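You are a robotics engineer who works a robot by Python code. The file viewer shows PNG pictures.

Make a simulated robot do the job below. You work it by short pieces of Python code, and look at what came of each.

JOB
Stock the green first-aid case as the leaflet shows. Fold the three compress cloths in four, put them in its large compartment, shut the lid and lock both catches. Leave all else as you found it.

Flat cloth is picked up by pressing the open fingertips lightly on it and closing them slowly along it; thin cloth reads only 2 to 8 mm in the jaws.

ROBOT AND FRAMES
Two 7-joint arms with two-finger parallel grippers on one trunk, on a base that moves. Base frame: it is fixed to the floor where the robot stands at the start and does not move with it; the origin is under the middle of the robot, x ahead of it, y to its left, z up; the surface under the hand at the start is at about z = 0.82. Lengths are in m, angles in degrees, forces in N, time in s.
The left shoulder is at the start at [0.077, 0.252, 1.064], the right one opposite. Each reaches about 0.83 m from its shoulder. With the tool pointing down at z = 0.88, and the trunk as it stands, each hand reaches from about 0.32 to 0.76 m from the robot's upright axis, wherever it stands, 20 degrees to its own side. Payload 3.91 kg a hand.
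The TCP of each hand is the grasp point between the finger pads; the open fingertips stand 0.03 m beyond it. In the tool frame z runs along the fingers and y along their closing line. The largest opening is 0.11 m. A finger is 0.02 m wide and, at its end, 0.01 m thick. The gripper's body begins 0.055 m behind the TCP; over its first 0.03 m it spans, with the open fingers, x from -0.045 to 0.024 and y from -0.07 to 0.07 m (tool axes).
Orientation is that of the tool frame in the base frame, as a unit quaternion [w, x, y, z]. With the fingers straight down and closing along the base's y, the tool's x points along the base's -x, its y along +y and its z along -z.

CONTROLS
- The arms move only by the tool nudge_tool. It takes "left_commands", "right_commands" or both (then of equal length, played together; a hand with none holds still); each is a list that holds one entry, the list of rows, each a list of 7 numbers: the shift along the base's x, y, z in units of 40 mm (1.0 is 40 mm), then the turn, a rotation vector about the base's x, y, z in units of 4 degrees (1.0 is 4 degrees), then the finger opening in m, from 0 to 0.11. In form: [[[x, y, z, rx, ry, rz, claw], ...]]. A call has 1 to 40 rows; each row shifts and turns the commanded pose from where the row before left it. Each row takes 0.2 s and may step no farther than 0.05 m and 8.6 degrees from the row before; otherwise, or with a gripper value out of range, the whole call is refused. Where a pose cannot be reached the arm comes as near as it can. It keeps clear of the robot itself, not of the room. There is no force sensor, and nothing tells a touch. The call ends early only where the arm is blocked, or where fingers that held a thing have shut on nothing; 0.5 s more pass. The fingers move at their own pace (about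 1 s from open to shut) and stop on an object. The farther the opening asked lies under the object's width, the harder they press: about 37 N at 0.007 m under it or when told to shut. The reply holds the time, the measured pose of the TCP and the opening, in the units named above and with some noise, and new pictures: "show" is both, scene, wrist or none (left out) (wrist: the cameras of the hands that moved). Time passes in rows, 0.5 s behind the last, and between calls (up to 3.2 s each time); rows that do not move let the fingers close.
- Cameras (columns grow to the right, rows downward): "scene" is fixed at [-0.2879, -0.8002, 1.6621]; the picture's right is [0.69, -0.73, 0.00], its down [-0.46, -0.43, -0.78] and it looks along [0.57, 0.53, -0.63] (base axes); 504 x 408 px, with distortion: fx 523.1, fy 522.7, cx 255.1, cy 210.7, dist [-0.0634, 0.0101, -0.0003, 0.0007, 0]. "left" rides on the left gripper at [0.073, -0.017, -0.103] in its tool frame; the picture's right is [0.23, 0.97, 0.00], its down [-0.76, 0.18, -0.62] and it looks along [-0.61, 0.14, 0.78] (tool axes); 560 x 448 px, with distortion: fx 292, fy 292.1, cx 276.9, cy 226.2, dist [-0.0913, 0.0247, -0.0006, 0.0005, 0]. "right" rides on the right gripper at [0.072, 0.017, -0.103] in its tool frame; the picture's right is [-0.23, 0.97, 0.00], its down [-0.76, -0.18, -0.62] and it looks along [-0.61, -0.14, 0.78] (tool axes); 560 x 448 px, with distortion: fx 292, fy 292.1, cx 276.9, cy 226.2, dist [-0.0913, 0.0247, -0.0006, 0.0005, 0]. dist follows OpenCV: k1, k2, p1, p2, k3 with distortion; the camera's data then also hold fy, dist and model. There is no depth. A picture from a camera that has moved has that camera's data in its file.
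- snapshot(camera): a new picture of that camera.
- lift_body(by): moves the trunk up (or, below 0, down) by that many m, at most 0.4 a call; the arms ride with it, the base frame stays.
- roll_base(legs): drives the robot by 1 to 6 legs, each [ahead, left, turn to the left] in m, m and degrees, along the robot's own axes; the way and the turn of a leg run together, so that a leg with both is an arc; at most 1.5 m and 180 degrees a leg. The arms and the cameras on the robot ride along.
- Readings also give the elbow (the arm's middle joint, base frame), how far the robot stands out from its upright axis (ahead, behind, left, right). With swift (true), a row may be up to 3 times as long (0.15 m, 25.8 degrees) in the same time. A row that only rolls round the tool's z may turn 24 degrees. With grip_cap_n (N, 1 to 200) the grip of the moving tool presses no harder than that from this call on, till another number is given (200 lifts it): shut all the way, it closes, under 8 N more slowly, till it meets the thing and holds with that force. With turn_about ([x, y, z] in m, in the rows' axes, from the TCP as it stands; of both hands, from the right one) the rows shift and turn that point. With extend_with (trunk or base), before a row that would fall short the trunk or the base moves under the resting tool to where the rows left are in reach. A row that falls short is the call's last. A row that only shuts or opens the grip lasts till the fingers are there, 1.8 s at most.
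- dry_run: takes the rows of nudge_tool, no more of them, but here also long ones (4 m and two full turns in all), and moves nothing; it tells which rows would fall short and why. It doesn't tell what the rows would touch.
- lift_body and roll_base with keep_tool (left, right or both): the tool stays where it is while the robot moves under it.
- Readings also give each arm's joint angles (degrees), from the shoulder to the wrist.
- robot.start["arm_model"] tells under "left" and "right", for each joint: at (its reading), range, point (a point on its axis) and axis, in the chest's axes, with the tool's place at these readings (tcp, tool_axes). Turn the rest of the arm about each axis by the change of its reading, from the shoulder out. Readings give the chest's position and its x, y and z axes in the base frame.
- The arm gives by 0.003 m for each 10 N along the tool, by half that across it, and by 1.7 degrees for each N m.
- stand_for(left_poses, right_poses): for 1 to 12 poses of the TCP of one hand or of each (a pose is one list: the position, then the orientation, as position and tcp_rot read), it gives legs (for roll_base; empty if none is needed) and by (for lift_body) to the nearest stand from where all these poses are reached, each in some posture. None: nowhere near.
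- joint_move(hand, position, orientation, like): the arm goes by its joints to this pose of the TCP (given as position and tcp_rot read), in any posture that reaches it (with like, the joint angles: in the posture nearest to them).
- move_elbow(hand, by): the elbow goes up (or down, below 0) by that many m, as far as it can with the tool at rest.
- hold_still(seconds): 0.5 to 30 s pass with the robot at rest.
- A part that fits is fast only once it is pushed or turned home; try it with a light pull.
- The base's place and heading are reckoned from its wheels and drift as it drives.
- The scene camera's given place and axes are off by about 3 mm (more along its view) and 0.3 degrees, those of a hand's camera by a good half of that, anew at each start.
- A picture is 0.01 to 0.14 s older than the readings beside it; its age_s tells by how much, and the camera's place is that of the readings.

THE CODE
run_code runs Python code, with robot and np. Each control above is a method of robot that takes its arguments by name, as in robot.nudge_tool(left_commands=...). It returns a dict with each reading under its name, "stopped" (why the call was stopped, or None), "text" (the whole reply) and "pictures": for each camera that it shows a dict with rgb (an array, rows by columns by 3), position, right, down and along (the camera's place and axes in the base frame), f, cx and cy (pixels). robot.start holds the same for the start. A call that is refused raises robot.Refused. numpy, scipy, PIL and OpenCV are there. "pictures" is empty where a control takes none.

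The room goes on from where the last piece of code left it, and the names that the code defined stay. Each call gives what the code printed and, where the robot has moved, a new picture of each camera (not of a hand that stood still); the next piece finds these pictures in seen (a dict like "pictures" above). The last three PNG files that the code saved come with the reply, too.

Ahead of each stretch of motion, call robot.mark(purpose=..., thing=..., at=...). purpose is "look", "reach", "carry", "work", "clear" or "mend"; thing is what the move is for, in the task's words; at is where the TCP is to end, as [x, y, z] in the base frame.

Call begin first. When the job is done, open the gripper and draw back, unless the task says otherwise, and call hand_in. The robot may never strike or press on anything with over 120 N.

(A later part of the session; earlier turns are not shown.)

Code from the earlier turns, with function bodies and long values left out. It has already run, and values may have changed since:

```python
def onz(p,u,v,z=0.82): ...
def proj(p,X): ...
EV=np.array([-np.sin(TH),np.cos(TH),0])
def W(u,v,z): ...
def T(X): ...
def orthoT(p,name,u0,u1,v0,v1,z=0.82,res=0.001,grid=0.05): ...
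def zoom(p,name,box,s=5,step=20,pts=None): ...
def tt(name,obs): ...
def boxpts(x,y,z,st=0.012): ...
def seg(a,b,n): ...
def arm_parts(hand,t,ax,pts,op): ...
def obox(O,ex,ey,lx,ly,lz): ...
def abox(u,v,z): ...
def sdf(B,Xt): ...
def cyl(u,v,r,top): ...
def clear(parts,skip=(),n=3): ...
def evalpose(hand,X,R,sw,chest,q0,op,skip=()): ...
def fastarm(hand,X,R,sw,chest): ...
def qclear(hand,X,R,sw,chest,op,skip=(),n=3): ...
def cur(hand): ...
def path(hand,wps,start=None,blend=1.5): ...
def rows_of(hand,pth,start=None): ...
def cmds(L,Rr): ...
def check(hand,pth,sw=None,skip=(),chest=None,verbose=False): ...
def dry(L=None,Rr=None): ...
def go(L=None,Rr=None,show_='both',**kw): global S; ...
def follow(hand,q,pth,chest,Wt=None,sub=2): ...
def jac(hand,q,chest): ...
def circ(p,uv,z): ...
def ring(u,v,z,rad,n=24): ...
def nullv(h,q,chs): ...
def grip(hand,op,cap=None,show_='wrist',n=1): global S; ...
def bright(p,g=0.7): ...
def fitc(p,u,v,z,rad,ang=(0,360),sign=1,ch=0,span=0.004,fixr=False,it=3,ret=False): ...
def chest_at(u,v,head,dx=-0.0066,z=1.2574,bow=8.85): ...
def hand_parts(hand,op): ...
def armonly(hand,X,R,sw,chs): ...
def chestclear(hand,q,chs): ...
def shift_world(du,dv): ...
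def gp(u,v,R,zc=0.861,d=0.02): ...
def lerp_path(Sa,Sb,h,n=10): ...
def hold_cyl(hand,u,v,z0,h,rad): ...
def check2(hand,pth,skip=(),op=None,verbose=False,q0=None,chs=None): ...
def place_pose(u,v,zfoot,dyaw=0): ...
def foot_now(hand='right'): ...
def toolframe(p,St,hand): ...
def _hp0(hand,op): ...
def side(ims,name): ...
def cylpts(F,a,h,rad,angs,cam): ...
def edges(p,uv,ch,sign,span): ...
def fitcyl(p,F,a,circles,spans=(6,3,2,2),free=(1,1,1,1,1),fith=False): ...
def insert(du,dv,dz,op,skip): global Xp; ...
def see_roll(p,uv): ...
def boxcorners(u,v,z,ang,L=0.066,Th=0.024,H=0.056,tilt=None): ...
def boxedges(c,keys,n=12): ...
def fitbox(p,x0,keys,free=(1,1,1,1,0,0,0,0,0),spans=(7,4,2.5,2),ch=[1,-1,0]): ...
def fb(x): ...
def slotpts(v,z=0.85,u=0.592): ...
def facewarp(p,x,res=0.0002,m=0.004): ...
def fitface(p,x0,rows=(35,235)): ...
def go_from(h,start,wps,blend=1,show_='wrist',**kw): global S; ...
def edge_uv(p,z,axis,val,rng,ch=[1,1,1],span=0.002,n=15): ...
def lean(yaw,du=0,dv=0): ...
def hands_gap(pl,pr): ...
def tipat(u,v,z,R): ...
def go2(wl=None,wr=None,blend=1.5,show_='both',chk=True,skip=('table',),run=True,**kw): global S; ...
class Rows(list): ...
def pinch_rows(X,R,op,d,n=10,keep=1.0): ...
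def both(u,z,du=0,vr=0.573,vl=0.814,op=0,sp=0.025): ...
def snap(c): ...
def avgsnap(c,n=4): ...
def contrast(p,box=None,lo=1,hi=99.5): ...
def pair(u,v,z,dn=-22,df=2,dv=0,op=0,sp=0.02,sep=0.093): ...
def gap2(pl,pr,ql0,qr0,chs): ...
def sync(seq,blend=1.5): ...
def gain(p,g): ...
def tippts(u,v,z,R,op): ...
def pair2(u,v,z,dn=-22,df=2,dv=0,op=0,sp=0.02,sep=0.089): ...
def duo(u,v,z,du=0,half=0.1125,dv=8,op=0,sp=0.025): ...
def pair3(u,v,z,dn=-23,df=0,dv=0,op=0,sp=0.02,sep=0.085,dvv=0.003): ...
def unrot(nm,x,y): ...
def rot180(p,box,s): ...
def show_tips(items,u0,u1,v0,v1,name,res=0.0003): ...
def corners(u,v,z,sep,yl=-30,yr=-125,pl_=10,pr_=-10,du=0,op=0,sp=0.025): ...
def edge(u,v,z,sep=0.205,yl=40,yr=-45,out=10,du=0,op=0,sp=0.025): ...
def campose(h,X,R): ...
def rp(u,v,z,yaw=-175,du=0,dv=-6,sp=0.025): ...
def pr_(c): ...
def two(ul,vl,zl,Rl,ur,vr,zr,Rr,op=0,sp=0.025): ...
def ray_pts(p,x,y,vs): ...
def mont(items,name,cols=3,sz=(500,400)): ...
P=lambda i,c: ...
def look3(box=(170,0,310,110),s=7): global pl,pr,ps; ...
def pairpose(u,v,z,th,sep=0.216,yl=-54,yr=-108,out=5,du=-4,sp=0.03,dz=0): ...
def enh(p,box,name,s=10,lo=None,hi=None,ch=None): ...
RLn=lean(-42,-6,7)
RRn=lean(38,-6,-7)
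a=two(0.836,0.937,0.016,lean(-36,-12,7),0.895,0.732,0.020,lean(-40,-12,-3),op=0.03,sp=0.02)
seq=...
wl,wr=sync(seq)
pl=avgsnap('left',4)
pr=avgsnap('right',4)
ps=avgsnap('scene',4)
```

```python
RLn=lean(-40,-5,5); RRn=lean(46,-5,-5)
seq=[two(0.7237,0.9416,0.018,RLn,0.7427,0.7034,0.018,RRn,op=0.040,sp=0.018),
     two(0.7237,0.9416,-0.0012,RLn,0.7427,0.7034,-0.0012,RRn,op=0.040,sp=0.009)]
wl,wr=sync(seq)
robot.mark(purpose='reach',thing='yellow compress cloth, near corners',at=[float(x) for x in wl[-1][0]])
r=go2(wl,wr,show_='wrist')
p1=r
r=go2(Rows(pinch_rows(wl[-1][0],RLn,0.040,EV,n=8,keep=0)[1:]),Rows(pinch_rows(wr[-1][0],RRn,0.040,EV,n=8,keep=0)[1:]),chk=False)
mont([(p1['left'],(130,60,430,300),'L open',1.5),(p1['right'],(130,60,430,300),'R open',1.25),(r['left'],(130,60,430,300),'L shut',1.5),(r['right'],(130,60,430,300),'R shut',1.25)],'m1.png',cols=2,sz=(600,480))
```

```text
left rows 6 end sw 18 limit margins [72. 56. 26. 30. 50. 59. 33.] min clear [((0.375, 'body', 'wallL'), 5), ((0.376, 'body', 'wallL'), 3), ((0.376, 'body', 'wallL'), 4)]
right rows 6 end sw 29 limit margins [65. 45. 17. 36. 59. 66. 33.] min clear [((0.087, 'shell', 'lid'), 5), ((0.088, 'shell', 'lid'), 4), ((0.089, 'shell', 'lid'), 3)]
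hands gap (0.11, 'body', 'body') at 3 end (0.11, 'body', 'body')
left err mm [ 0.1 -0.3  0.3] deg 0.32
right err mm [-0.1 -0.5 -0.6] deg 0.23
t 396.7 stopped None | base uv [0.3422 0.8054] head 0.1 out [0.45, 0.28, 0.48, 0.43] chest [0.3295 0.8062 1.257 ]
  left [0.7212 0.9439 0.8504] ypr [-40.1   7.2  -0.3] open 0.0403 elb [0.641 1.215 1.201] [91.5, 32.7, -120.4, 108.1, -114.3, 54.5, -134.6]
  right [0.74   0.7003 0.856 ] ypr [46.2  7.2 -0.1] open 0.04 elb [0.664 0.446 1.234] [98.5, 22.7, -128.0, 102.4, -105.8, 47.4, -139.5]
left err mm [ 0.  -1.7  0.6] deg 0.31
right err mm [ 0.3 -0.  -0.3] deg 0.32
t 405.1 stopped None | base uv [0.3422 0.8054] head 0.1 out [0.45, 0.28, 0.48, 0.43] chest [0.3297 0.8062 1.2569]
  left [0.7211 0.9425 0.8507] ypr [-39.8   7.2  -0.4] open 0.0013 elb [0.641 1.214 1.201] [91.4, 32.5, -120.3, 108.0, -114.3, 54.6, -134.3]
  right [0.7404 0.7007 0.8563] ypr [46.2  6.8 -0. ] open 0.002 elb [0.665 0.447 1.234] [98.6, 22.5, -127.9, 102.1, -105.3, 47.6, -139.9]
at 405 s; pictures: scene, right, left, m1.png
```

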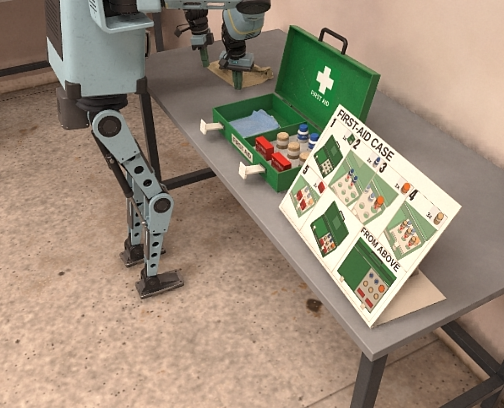

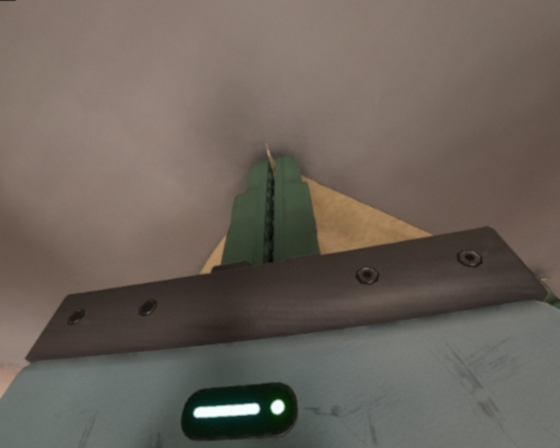

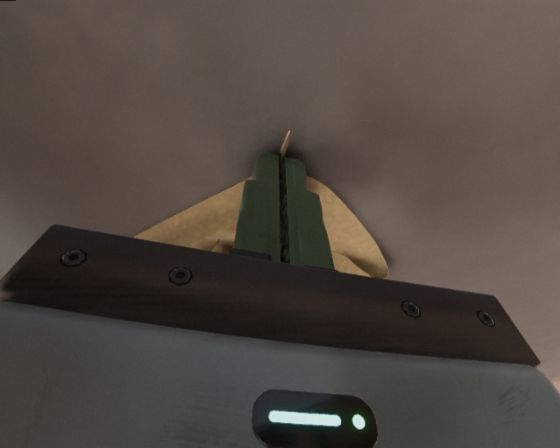

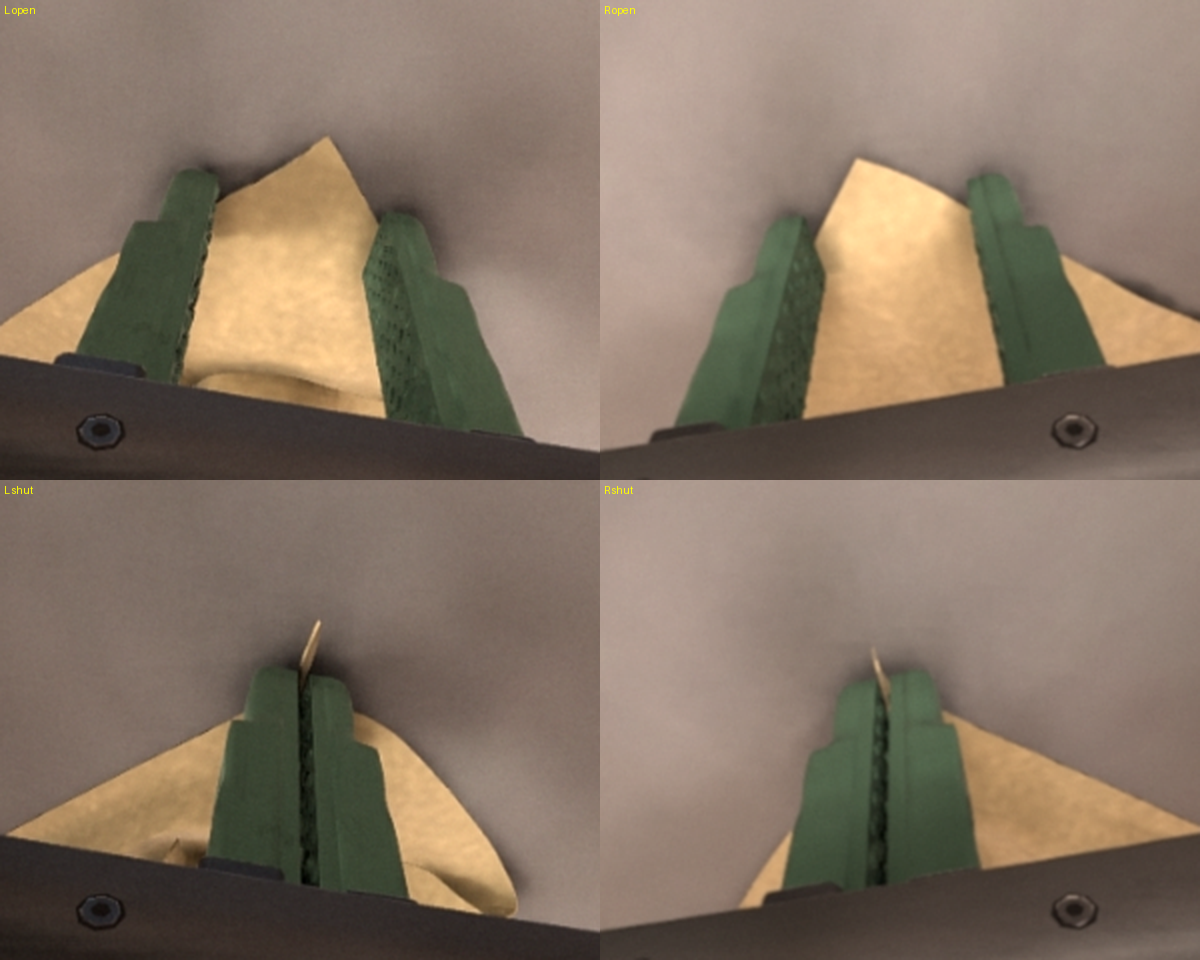

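```python
def cpair(u,z,vc=0.825,sep=0.226,du=-5,out=5,yl=-42,yr=42,op=0,sp=0.025,dzl=0,dul=0):
    # told frames: left = right + (0.004,0.006)
    return two(u+0.002+dul,vc+sep/2+0.003,z+dzl,lean(yl,du,out),u-0.002,vc-sep/2-0.003,z,lean(yr,du,-out),op=op,sp=sp)
seq=[two(0.728,0.940,0.05,RLn,0.738,0.706,0.05,RRn,sp=0.018),
     cpair(0.715,0.17,sp=0.03),cpair(0.685,0.30,du=0,sp=0.028)]
wl,wr=sync(seq)
r=go2(wl,wr,run=False)
```

```text
left rows 14 end sw 13 limit margins [47. 56. 27. 20. 51. 35. 28.] min clear [((0.376, 'body', 'wallL'), 0), ((0.377, 'body', 'wallL'), 1), ((0.379, 'body', 'wallL'), 2)]
right rows 14 end sw 22 limit margins [40. 46. 19. 23. 59. 42. 30.] min clear [((0.087, 'shell', 'lid'), 0), ((0.091, 'shell', 'lid'), 1), ((0.097, 'shell', 'lid'), 2)]
hands gap (0.103, 'body', 'body') at 6 end (0.103, 'body', 'body')
every row is in reach
at 405 s; pictures: scene
```

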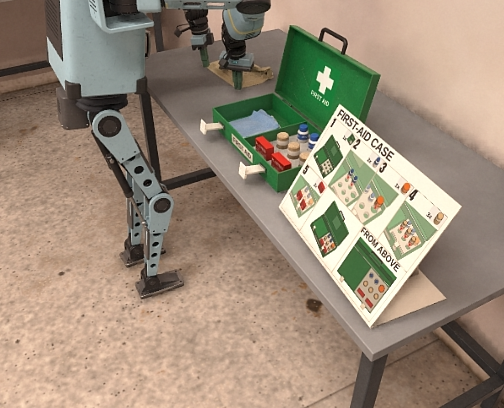

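```python
robot.mark(purpose='work',thing='yellow compress cloth',at=[float(x) for x in wl[-1][0]])
r=go2(wl,wr)
pl=avgsnap('left',1); pr=avgsnap('right',1); ps=avgsnap('scene',2)
zoom(gain(ps,1.3),'z.png',(160,0,290,110),s=8,step=10)
```

```text
left rows 14 end sw 13 limit margins [47. 56. 27. 20. 51. 35. 28.] min clear [((0.376, 'body', 'wallL'), 0), ((0.377, 'body', 'wallL'), 1), ((0.379, 'body', 'wallL'), 2)]
right rows 14 end sw 22 limit margins [40. 46. 19. 23. 59. 42. 30.] min clear [((0.087, 'shell', 'lid'), 0), ((0.091, 'shell', 'lid'), 1), ((0.097, 'shell', 'lid'), 2)]
hands gap (0.103, 'body', 'body') at 6 end (0.103, 'body', 'body')
left err mm [ 0.6 -0.3 -1.1] deg 0.37
right err mm [-0.2 -0.8 -0.2] deg 0.3
t 408.4 stopped None | base uv [0.3422 0.8054] head 0.1 out [0.4, 0.28, 0.52, 0.48] chest [0.3302 0.8061 1.2567]
  left [0.6876 0.9433 1.1503] ypr [-41.6   3.3  -3.5] open 0.0011 elb [0.599 1.255 1.361] [123.8, 41.2, -101.9, 122.6, -71.0, 79.5, -143.1]
  right [0.6828 0.7055 1.1577] ypr [41.9  3.5  3.5] open 0.002 elb [0.605 0.394 1.398] [130.1, 33.3, -107.2, 120.3, -66.4, 73.4, -141.7]
at 409 s; pictures: scene, right, left, z.png
```

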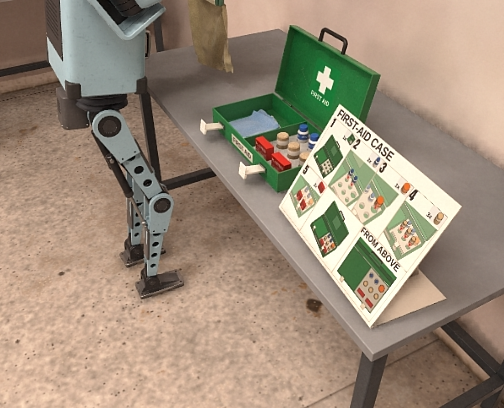

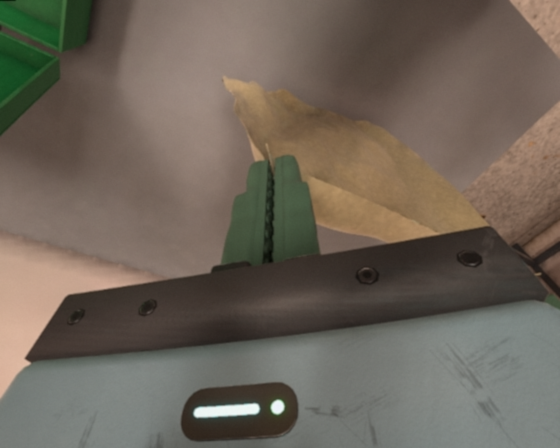

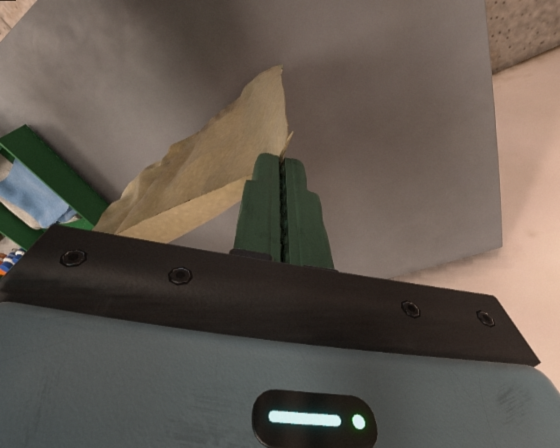

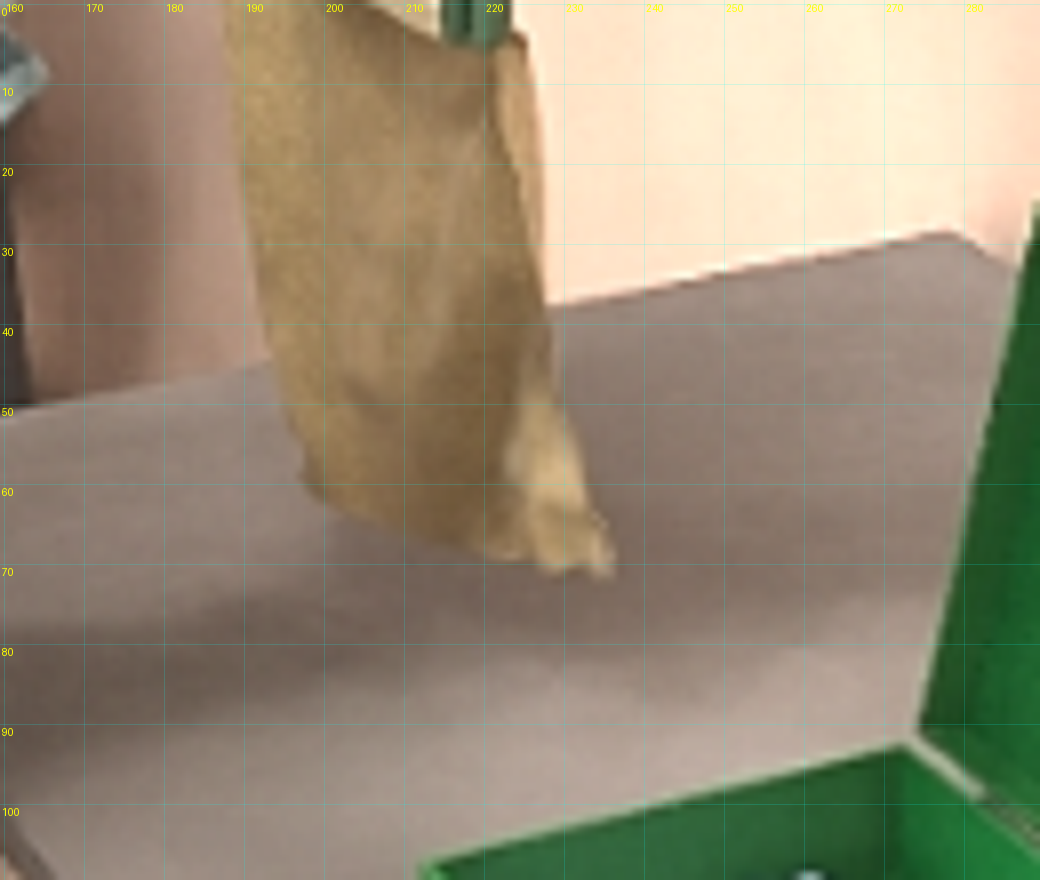

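```python
_=avgsnap('scene',8)
pl=avgsnap('left',2); pr=avgsnap('right',2); ps=avgsnap('scene',6)
zoom(gain(ps,1.4),'z.png',(180,20,260,95),s=12,step=10)
zoom(gain(pl,1.6),'z1.png',(80,40,320,260),s=4,step=20)
zoom(gain(pr,1.35),'z2.png',(200,50,500,260),s=4,step=20)
```

```text
at 410 s; pictures: z.png, z1.png, z2.png
```

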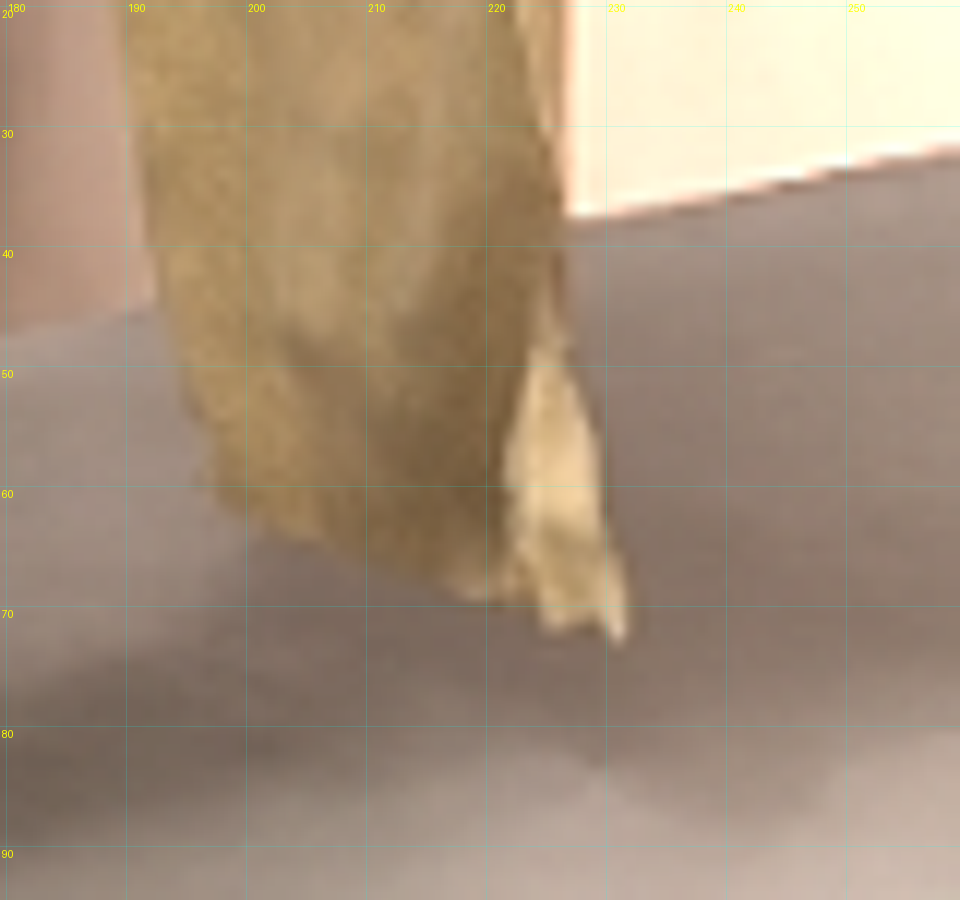

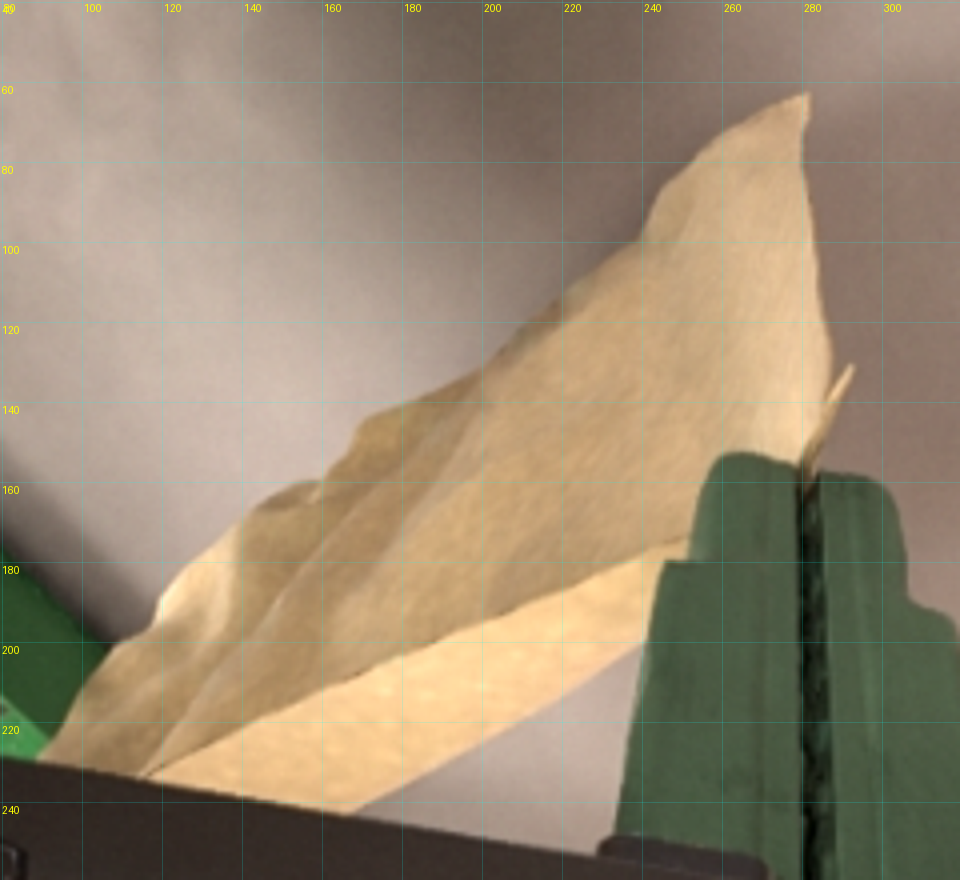

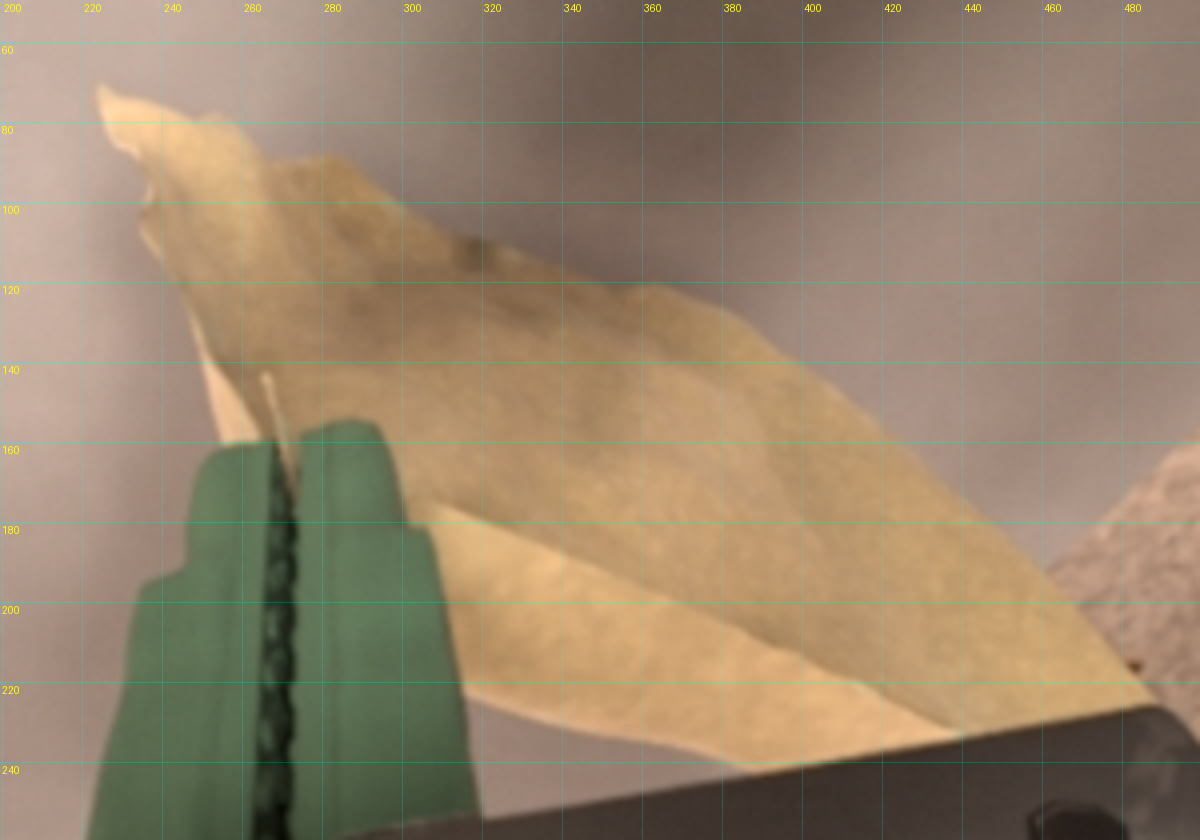

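```python
tt('left bottom',[(pl,281.5,62.5),(ps,197.3,60.5)])
tt('right bottom',[(pr,224.5,70.5),(ps,231.2,73)])
tt('right bottom2',[(pr,224.5,70.5),(ps,231.2,73),(pl,100,205)])
for (x,y) in [(254,77),(283,88),(362,121)]:
    P=T(pr['position']); Q=T(onz(pr,x,y,0.82)); d=Q-P
    print((x,y),[(np.round(P+d*(z-P[2])/d[2],3).tolist(),np.round(proj(ps,W(*(P+d*(z-P[2])/d[2])))[0],1).tolist()) for z in (0.92,0.90,0.88,0.86)])
```

```text
left bottom [0.68   0.9294 0.8612] [0.0029, 0.0029]
right bottom [0.7    0.6695 0.9089] [0.0012, 0.0012]
right bottom2 [0.6935 0.6507 0.9374] [0.0186, 0.0176, 0.0209]
(254, 77) [([0.688, 0.7, 0.92], [223.6, 67.5]), ([0.692, 0.703, 0.9], [224.6, 72.4]), ([0.696, 0.705, 0.88], [225.6, 77.3]), ([0.7, 0.707, 0.86], [226.6, 82.1])]
(283, 88) [([0.683, 0.734, 0.92], [218.3, 64.2]), ([0.687, 0.738, 0.9], [219.0, 69.0]), ([0.691, 0.742, 0.88], [219.7, 73.6]), ([0.695, 0.747, 0.86], [220.5, 78.2])]
(362, 121) [([0.671, 0.838, 0.92], [203.0, 54.6]), ([0.674, 0.848, 0.9], [203.0, 58.7]), ([0.677, 0.859, 0.88], [203.0, 62.7]), ([0.68, 0.869, 0.86], [203.0, 66.7])]
at 410 s; pictures: none, as the robot has not moved
```

```python
seq=[cpair(0.80,0.305,du=-6,sp=0.032),cpair(0.925,0.285,du=-12,sp=0.024),cpair(0.895,0.245,du=-12,sp=0.016),cpair(0.83,0.195,du=-10,sp=0.026),
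     cpair(0.755,0.125,du=-8,sp=0.028),cpair(0.69,0.055,du=-5,sp=0.026),cpair(0.655,0.010,du=-3,sp=0.016)]
wl,wr=sync(seq)
r=go2(wl,wr,run=False)
```

```text
left rows 28 end sw 17 limit margins [46. 49. 24. 23. 45. 35.  0.] min clear [((0.22, 'body', 'wall'), 9), ((0.227, 'body', 'wall'), 10), ((0.229, 'body', 'wall'), 8)]
right rows 28 end sw 24 limit margins [40. 42. 18. 25. 48. 41.  2.] min clear [((0.125, 'shell', 'lid'), 24), ((0.126, 'shell', 'lid'), 23), ((0.126, 'shell', 'lid'), 25)]
hands gap (0.103, 'body', 'body') at 0 end (0.103, 'body', 'body')
every row is in reach
at 410 s; pictures: scene
```

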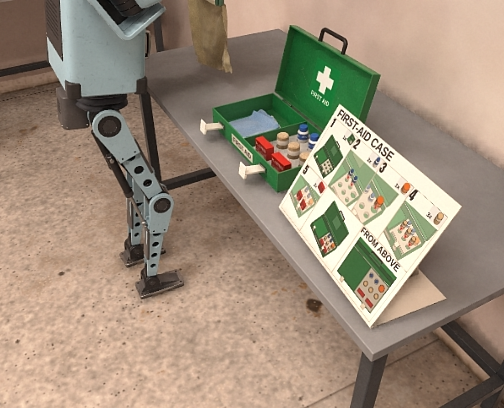

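```python
seq=[cpair(0.80,0.305,du=-6,sp=0.032,yl=-35,yr=35),cpair(0.925,0.285,du=-12,sp=0.024,yl=-28,yr=28),cpair(0.895,0.245,du=-12,sp=0.016,yl=-29,yr=29),cpair(0.83,0.195,du=-10,sp=0.026,yl=-33,yr=33),
     cpair(0.755,0.125,du=-8,sp=0.028,yl=-38,yr=38),cpair(0.69,0.055,du=-5,sp=0.026),cpair(0.655,0.010,du=-3,sp=0.016,yl=-44,yr=44)]
wl,wr=sync(seq)
robot.mark(purpose='mend',thing='yellow compress cloth',at=[float(x) for x in wl[-1][0]])
r=go2(wl,wr)
pl=avgsnap('left',2); pr=avgsnap('right',2); ps=avgsnap('scene',4)
zoom(gain(ps,1.3),'z.png',(170,20,300,110),s=8,step=10)
```

```text
left rows 28 end sw 18 limit margins [46. 48. 23. 23. 45. 35. 14.] min clear [((0.224, 'body', 'wall'), 9), ((0.232, 'body', 'wall'), 10), ((0.233, 'body', 'wall'), 8)]
right rows 28 end sw 26 limit margins [40. 42. 17. 25. 48. 41. 16.] min clear [((0.126, 'shell', 'lid'), 24), ((0.126, 'shell', 'lid'), 25), ((0.127, 'shell', 'lid'), 23)]
hands gap (0.102, 'body', 'body') at 18 end (0.103, 'body', 'body')
left err mm [-0.4 -0.1 -1. ] deg 0.26
right err mm [ 0.5 -0.9 -0.8] deg 0.23
t 416.3 stopped None | base uv [0.3422 0.8054] head 0.1 out [0.39, 0.28, 0.49, 0.44] chest [0.3296 0.8062 1.2571]
  left [0.6551 0.9435 0.8603] ypr [-43.8   5.6  -1.3] open 0.0011 elb [0.637 1.225 1.207] [92.8, 34.4, -123.8, 120.1, -119.4, 57.0, -127.8]
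  right [0.6519 0.7055 0.867 ] ypr [44.   5.7  1.3] open 0.002 elb [0.66  0.435 1.23 ] [97.8, 24.8, -127.9, 118.7, -116.7, 53.4, -120.8]
at 416 s; pictures: scene, right, left, z.png
```

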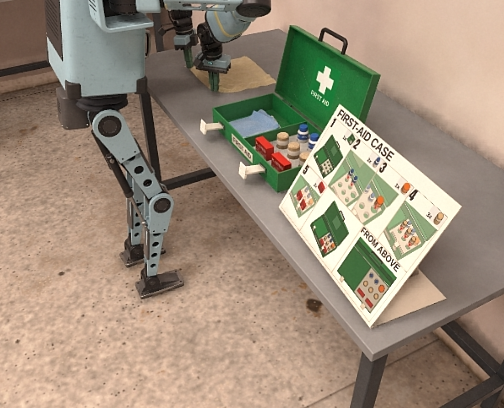

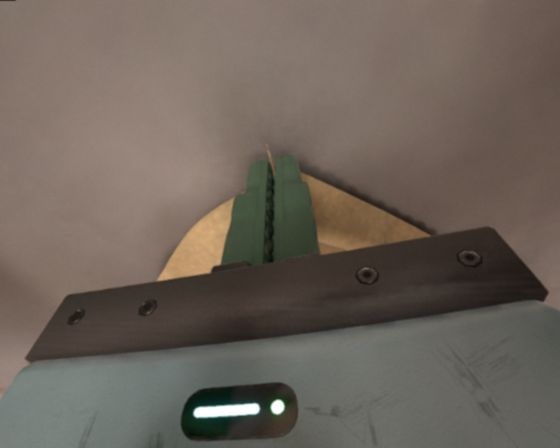

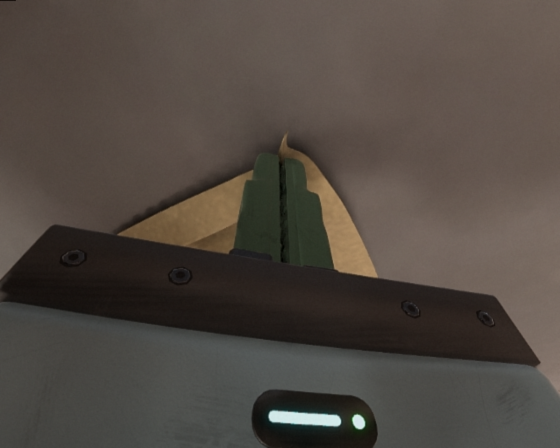

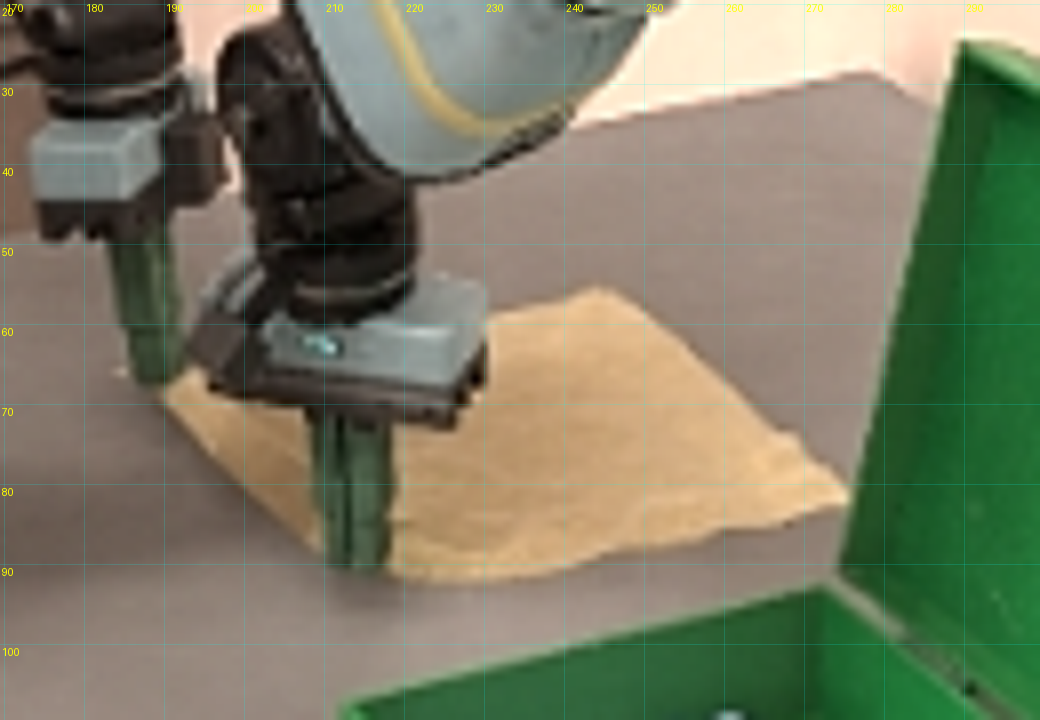

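```python
ps=avgsnap('scene',12)
orthoT(gain(ps,1.25),'o2.png',0.60,0.98,0.62,1.04,z=0.823,res=0.0005,grid=0.05)
enh(ps,(225,50,285,95),'e1.png',s=16,lo=90,hi=200)
```

```text
at 416 s; pictures: o2.png, e1.png
```

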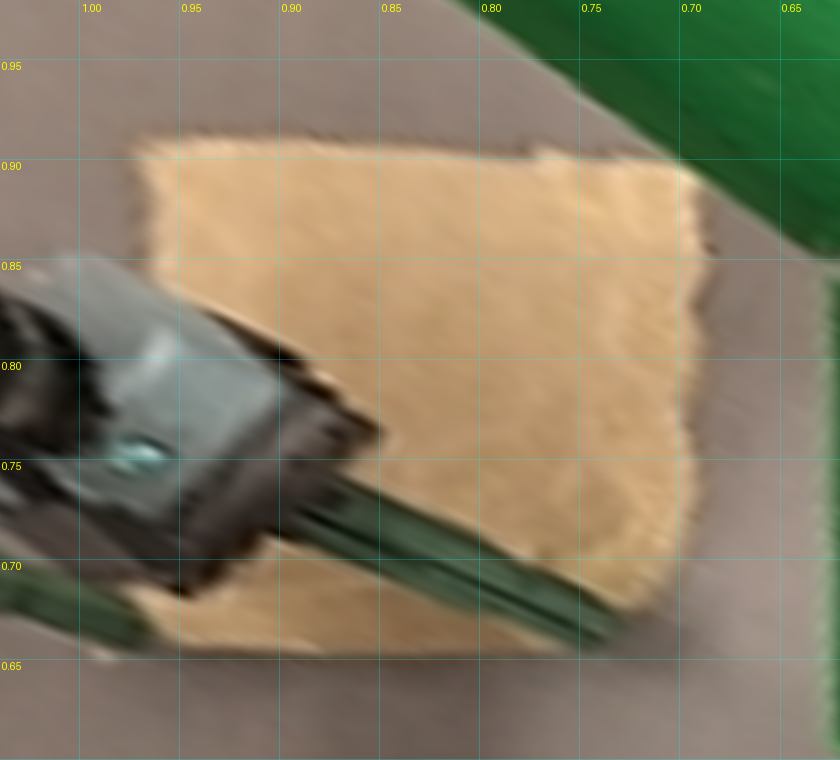

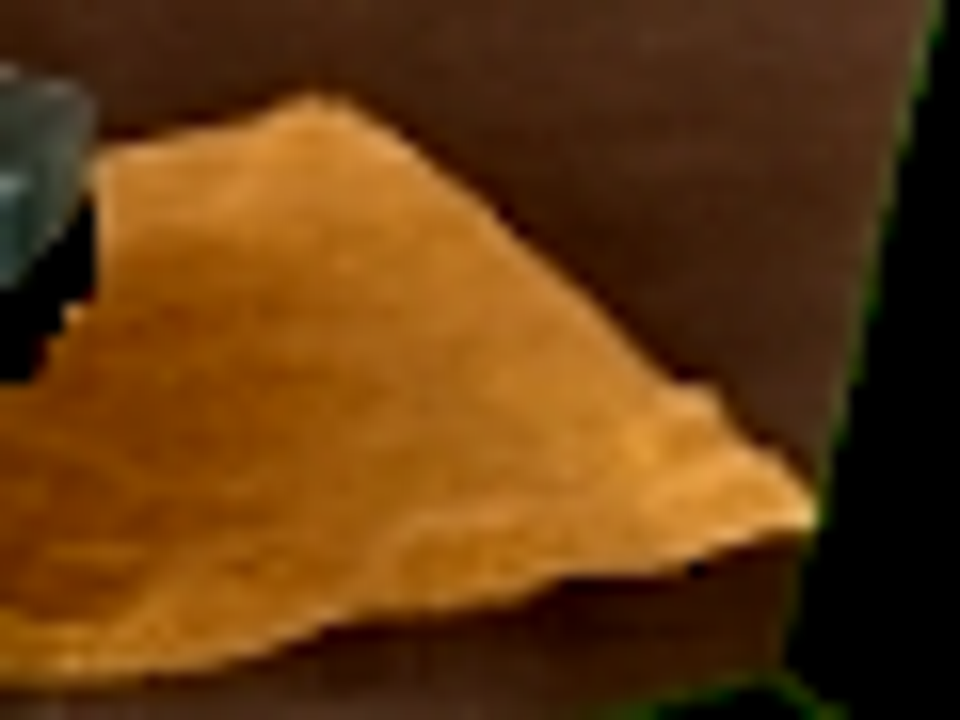

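```python
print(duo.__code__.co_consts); pr_(duo(0.77,0.825,0.06))
a=cpair(0.655,0.010,du=-3,sp=0.016,yl=-44,yr=44,op=0.028)
seq=[(a[0]+(3,),a[1]+(3,)),
     cpair(0.662,0.05,du=-3,sp=0.02,yl=-36,yr=36,op=0.04,out=6),
     cpair(0.71,0.075,du=-2,sp=0.025,yl=25,yr=-25,op=0.056,out=8,sep=0.23),
     duo(0.77,0.825,0.06,op=0.056)]
wl,wr=sync(seq)
r=go2(wl,wr,run=False)
```

```text
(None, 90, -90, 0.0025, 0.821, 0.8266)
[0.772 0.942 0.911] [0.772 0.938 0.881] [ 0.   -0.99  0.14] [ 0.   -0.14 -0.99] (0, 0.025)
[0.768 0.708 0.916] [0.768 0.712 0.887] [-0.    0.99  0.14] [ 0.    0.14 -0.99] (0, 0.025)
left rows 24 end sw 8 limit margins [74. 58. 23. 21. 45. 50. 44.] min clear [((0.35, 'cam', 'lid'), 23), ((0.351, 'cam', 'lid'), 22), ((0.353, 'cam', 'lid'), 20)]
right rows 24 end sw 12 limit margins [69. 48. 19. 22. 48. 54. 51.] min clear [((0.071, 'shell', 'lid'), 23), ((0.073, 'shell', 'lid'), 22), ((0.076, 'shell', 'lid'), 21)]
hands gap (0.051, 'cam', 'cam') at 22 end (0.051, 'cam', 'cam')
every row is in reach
at 416 s; pictures: scene
```

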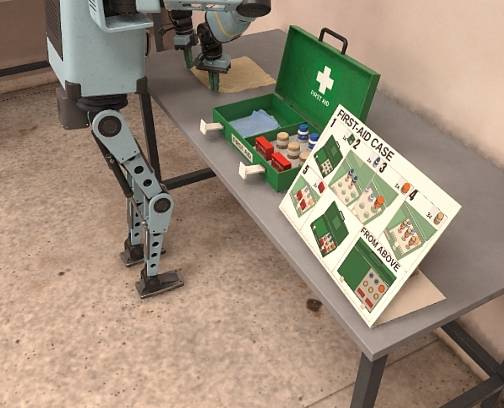

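```python
robot.mark(purpose='reach',thing='yellow compress cloth, centre line',at=[float(x) for x in wl[-1][0]])
r=go2(wl,wr)
pl=avgsnap('left',4); pr=avgsnap('right',4); ps=avgsnap('scene',4)
orthoT(gain(pl,1.4),'o1.png',0.60,0.95,0.80,1.02,z=0.823,res=0.0004,grid=0.02)
orthoT(gain(pr,1.2),'o2.png',0.60,0.95,0.63,0.85,z=0.829,res=0.0004,grid=0.02)
```

```text
left rows 24 end sw 8 limit margins [74. 58. 23. 21. 45. 50. 44.] min clear [((0.35, 'cam', 'lid'), 23), ((0.351, 'cam', 'lid'), 22), ((0.353, 'cam', 'lid'), 20)]
right rows 24 end sw 12 limit margins [69. 48. 19. 22. 48. 54. 51.] min clear [((0.071, 'shell', 'lid'), 23), ((0.073, 'shell', 'lid'), 22), ((0.076, 'shell', 'lid'), 21)]
hands gap (0.051, 'cam', 'cam') at 22 end (0.051, 'cam', 'cam')
left err mm [-0.5 -0.4 -0.7] deg 0.39
right err mm [ 0.6 -0.7 -0.4] deg 0.23
t 421.7 stopped None | base uv [0.3422 0.8054] head 0.1 out [0.49, 0.28, 0.49, 0.46] chest [0.3297 0.8063 1.2569]
  left [0.772  0.9413 0.91  ] ypr [90.1 -8.3  0.2] open 0.0561 elb [0.634 1.225 1.199] [89.3, 35.2, -104.3, 99.7, -97.9, 64.5, -23.8]
  right [0.7681 0.7077 0.9159] ypr [-90.2  -8.   -0.2] open 0.0561 elb [0.653 0.419 1.218] [94.0, 28.5, -109.6, 98.5, -94.9, 61.6, -19.1]
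at 422 s; pictures: scene, right, left, o1.png, o2.png
```

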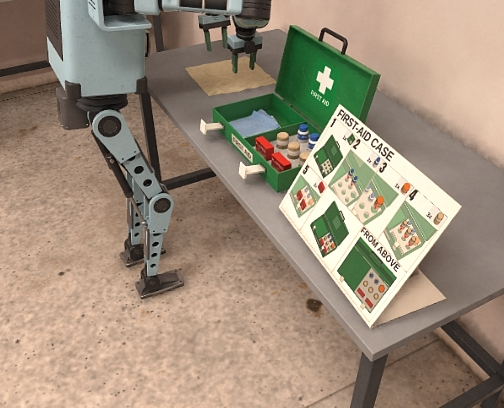

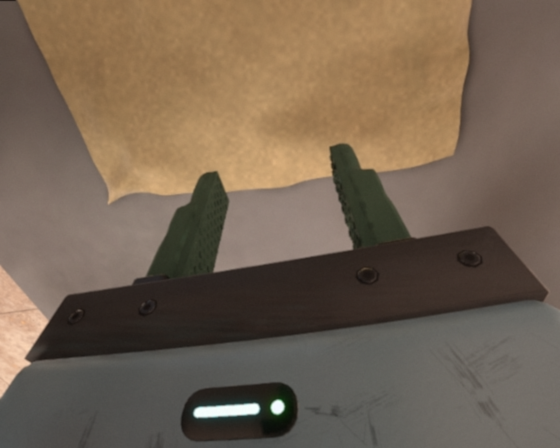

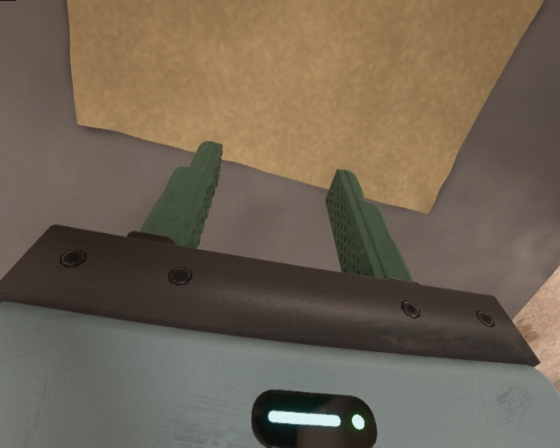

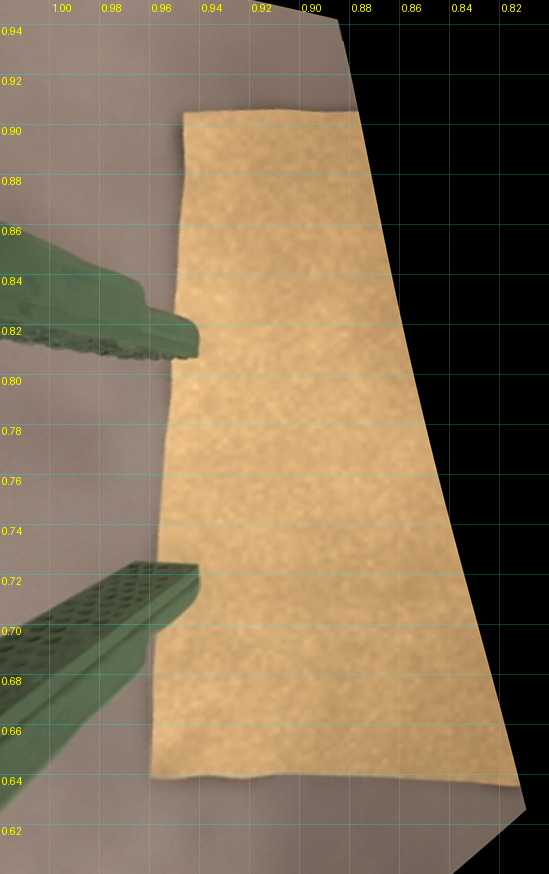

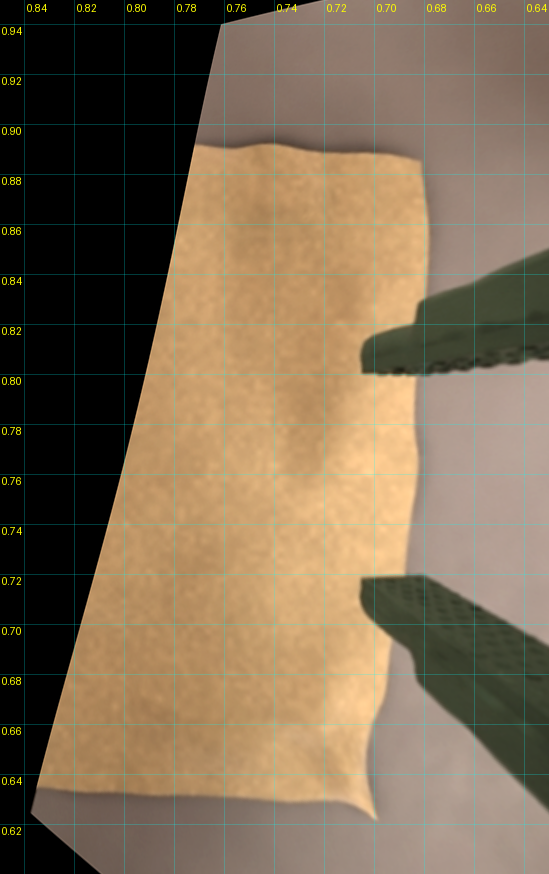

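```python
RLc=lean(87.5,0,8); RRc=lean(-92.5,0,-8)
seq=[two(0.7715,0.928,0.016,RLc,0.7585,0.709,0.016,RRc,op=0.056,sp=0.018),
     two(0.7715,0.928,-0.0008,RLc,0.7585,0.709,-0.0014,RRc,op=0.056,sp=0.009)]
wl,wr=sync(seq)
robot.mark(purpose='reach',thing='yellow compress cloth, centre line',at=[float(x) for x in wl[-1][0]])
r=go2(wl,wr,show_='wrist')
p1=r
r=go2(Rows(pinch_rows(wl[-1][0],RLc,0.056,EV,n=10,keep=0)[1:]),Rows(pinch_rows(wr[-1][0],RRc,0.056,EV,n=10,keep=0)[1:]),chk=False)
```

```text
left rows 6 end sw 9 limit margins [ 81.  54.  40.  45.  62.  51. 145.] min clear [((0.34, 'cam', 'lid'), 3), ((0.34, 'cam', 'lid'), 4), ((0.34, 'cam', 'lid'), 5)]
right rows 6 end sw 13 limit margins [ 76.  50.  35.  45.  64.  54. 154.] min clear [((0.066, 'shell', 'lid'), 4), ((0.066, 'shell', 'lid'), 5), ((0.067, 'shell', 'lid'), 3)]
hands gap (0.045, 'cam', 'cam') at 3 end (0.045, 'cam', 'cam')
left err mm [ 0.4 -0.3  0.2] deg 0.37
right err mm [ 0.7 -0.8  0.6] deg 0.11
t 423.2 stopped None | base uv [0.3422 0.8054] head 0.1 out [0.49, 0.28, 0.47, 0.46] chest [0.3296 0.8062 1.257 ]
  left [0.7719 0.9319 0.8506] ypr [87.8 -8.  -0.1] open 0.0561 elb [0.637 1.205 1.166] [83.3, 31.2, -106.1, 93.0, -101.9, 60.0, -26.8]
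  right [0.7592 0.704  0.8569] ypr [-92.4  -8.   -0.3] open 0.0561 elb [0.648 0.425 1.184] [87.8, 27.4, -111.9, 95.0, -100.6, 56.9, -16.6]
left err mm [ 0.3 -0.4  0.2] deg 0.37
right err mm [ 0.5 -0.5  0.5] deg 0.18
t 428.0 stopped None | base uv [0.3422 0.8054] head 0.1 out [0.49, 0.28, 0.47, 0.46] chest [0.3296 0.8061 1.2569]
  left [0.7718 0.9317 0.8506] ypr [87.8 -8.  -0.1] open 0.0022 elb [0.637 1.205 1.165] [83.3, 31.2, -106.1, 93.1, -102.0, 59.9, -26.8]
  right [0.759  0.7044 0.8568] ypr [-92.4  -8.1  -0.3] open 0.002 elb [0.648 0.425 1.183] [87.8, 27.4, -111.8, 95.1, -100.7, 56.8, -16.5]
at 428 s; pictures: scene, right, left
```

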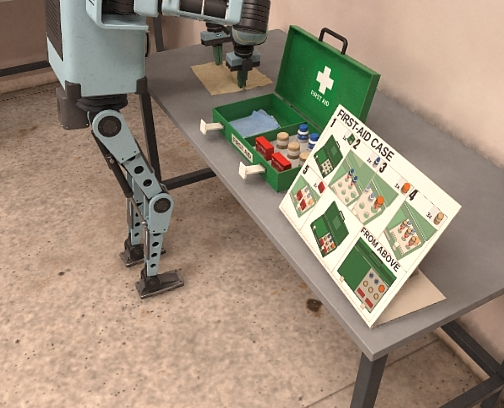

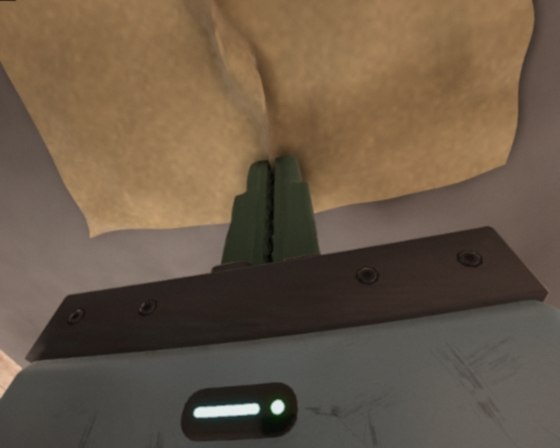

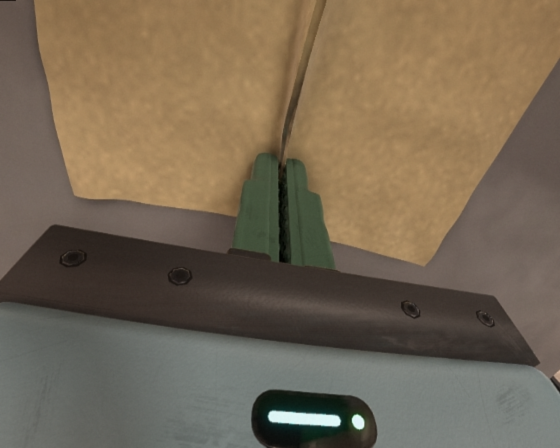

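```python
for nm,p,pts,z in (('L',r['left'],[(75,196),(426,265)],0.823),('R',r['right'],[(91,236),(507,164)],0.829)):
    print(nm,[np.round(T(onz(p,x,y,z)),3).tolist() for x,y in pts])
seq=[two(0.768,0.928,0.04,RLc,0.757,0.709,0.04,RRc,sp=0.016),
     duo(0.73,0.82,0.105,half=0.1095,sp=0.026),duo(0.645,0.825,0.132,half=0.1095,sp=0.022)]
wl,wr=sync(seq)
robot.mark(purpose='work',thing='yellow compress cloth, first fold',at=[float(x) for x in wl[-1][0]])
r=go2(wl,wr)
pl=avgsnap('left',1); pr=avgsnap('right',1); ps=avgsnap('scene',2)
zoom(gain(ps,1.3),'z.png',(150,0,280,110),s=8,step=10)
```

```text
L [[0.877, 0.954, 0.823], [0.668, 0.966, 0.823]]
R [[0.639, 0.703, 0.829], [0.874, 0.688, 0.829]]
left rows 12 end sw 5 limit margins [ 75.  55.  41.  13.  62.  43. 145.] min clear [((0.34, 'cam', 'lid'), 0), ((0.34, 'cam', 'lid'), 1), ((0.341, 'cam', 'lid'), 2)]
right rows 12 end sw 10 limit margins [ 69.  50.  35.  15.  64.  47. 156.] min clear [((0.066, 'shell', 'lid'), 0), ((0.068, 'shell', 'lid'), 1), ((0.07, 'shell', 'lid'), 2)]
hands gap (0.045, 'cam', 'cam') at 0 end (0.045, 'cam', 'cam')
left err mm [ 1.2 -0.6 -0. ] deg 0.2
right err mm [ 0.1 -0.7 -0. ] deg 0.27
t 430.9 stopped None | base uv [0.3422 0.8054] head 0.1 out [0.37, 0.28, 0.53, 0.49] chest [0.3295 0.8062 1.2572]
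  left [0.6487 0.9381 0.9827] ypr [90.  -7.9  0.2] open 0.0022 elb [0.613 1.265 1.233] [95.8, 43.3, -103.8, 130.3, -101.6, 71.6, -1.5]
  right [0.6426 0.7106 0.9883] ypr [-90.2  -7.8   0.1] open 0.002 elb [0.638 0.387 1.259] [101.7, 34.7, -108.7, 129.0, -99.9, 67.4, 5.3]
at 431 s; pictures: scene, right, left, z.png
```

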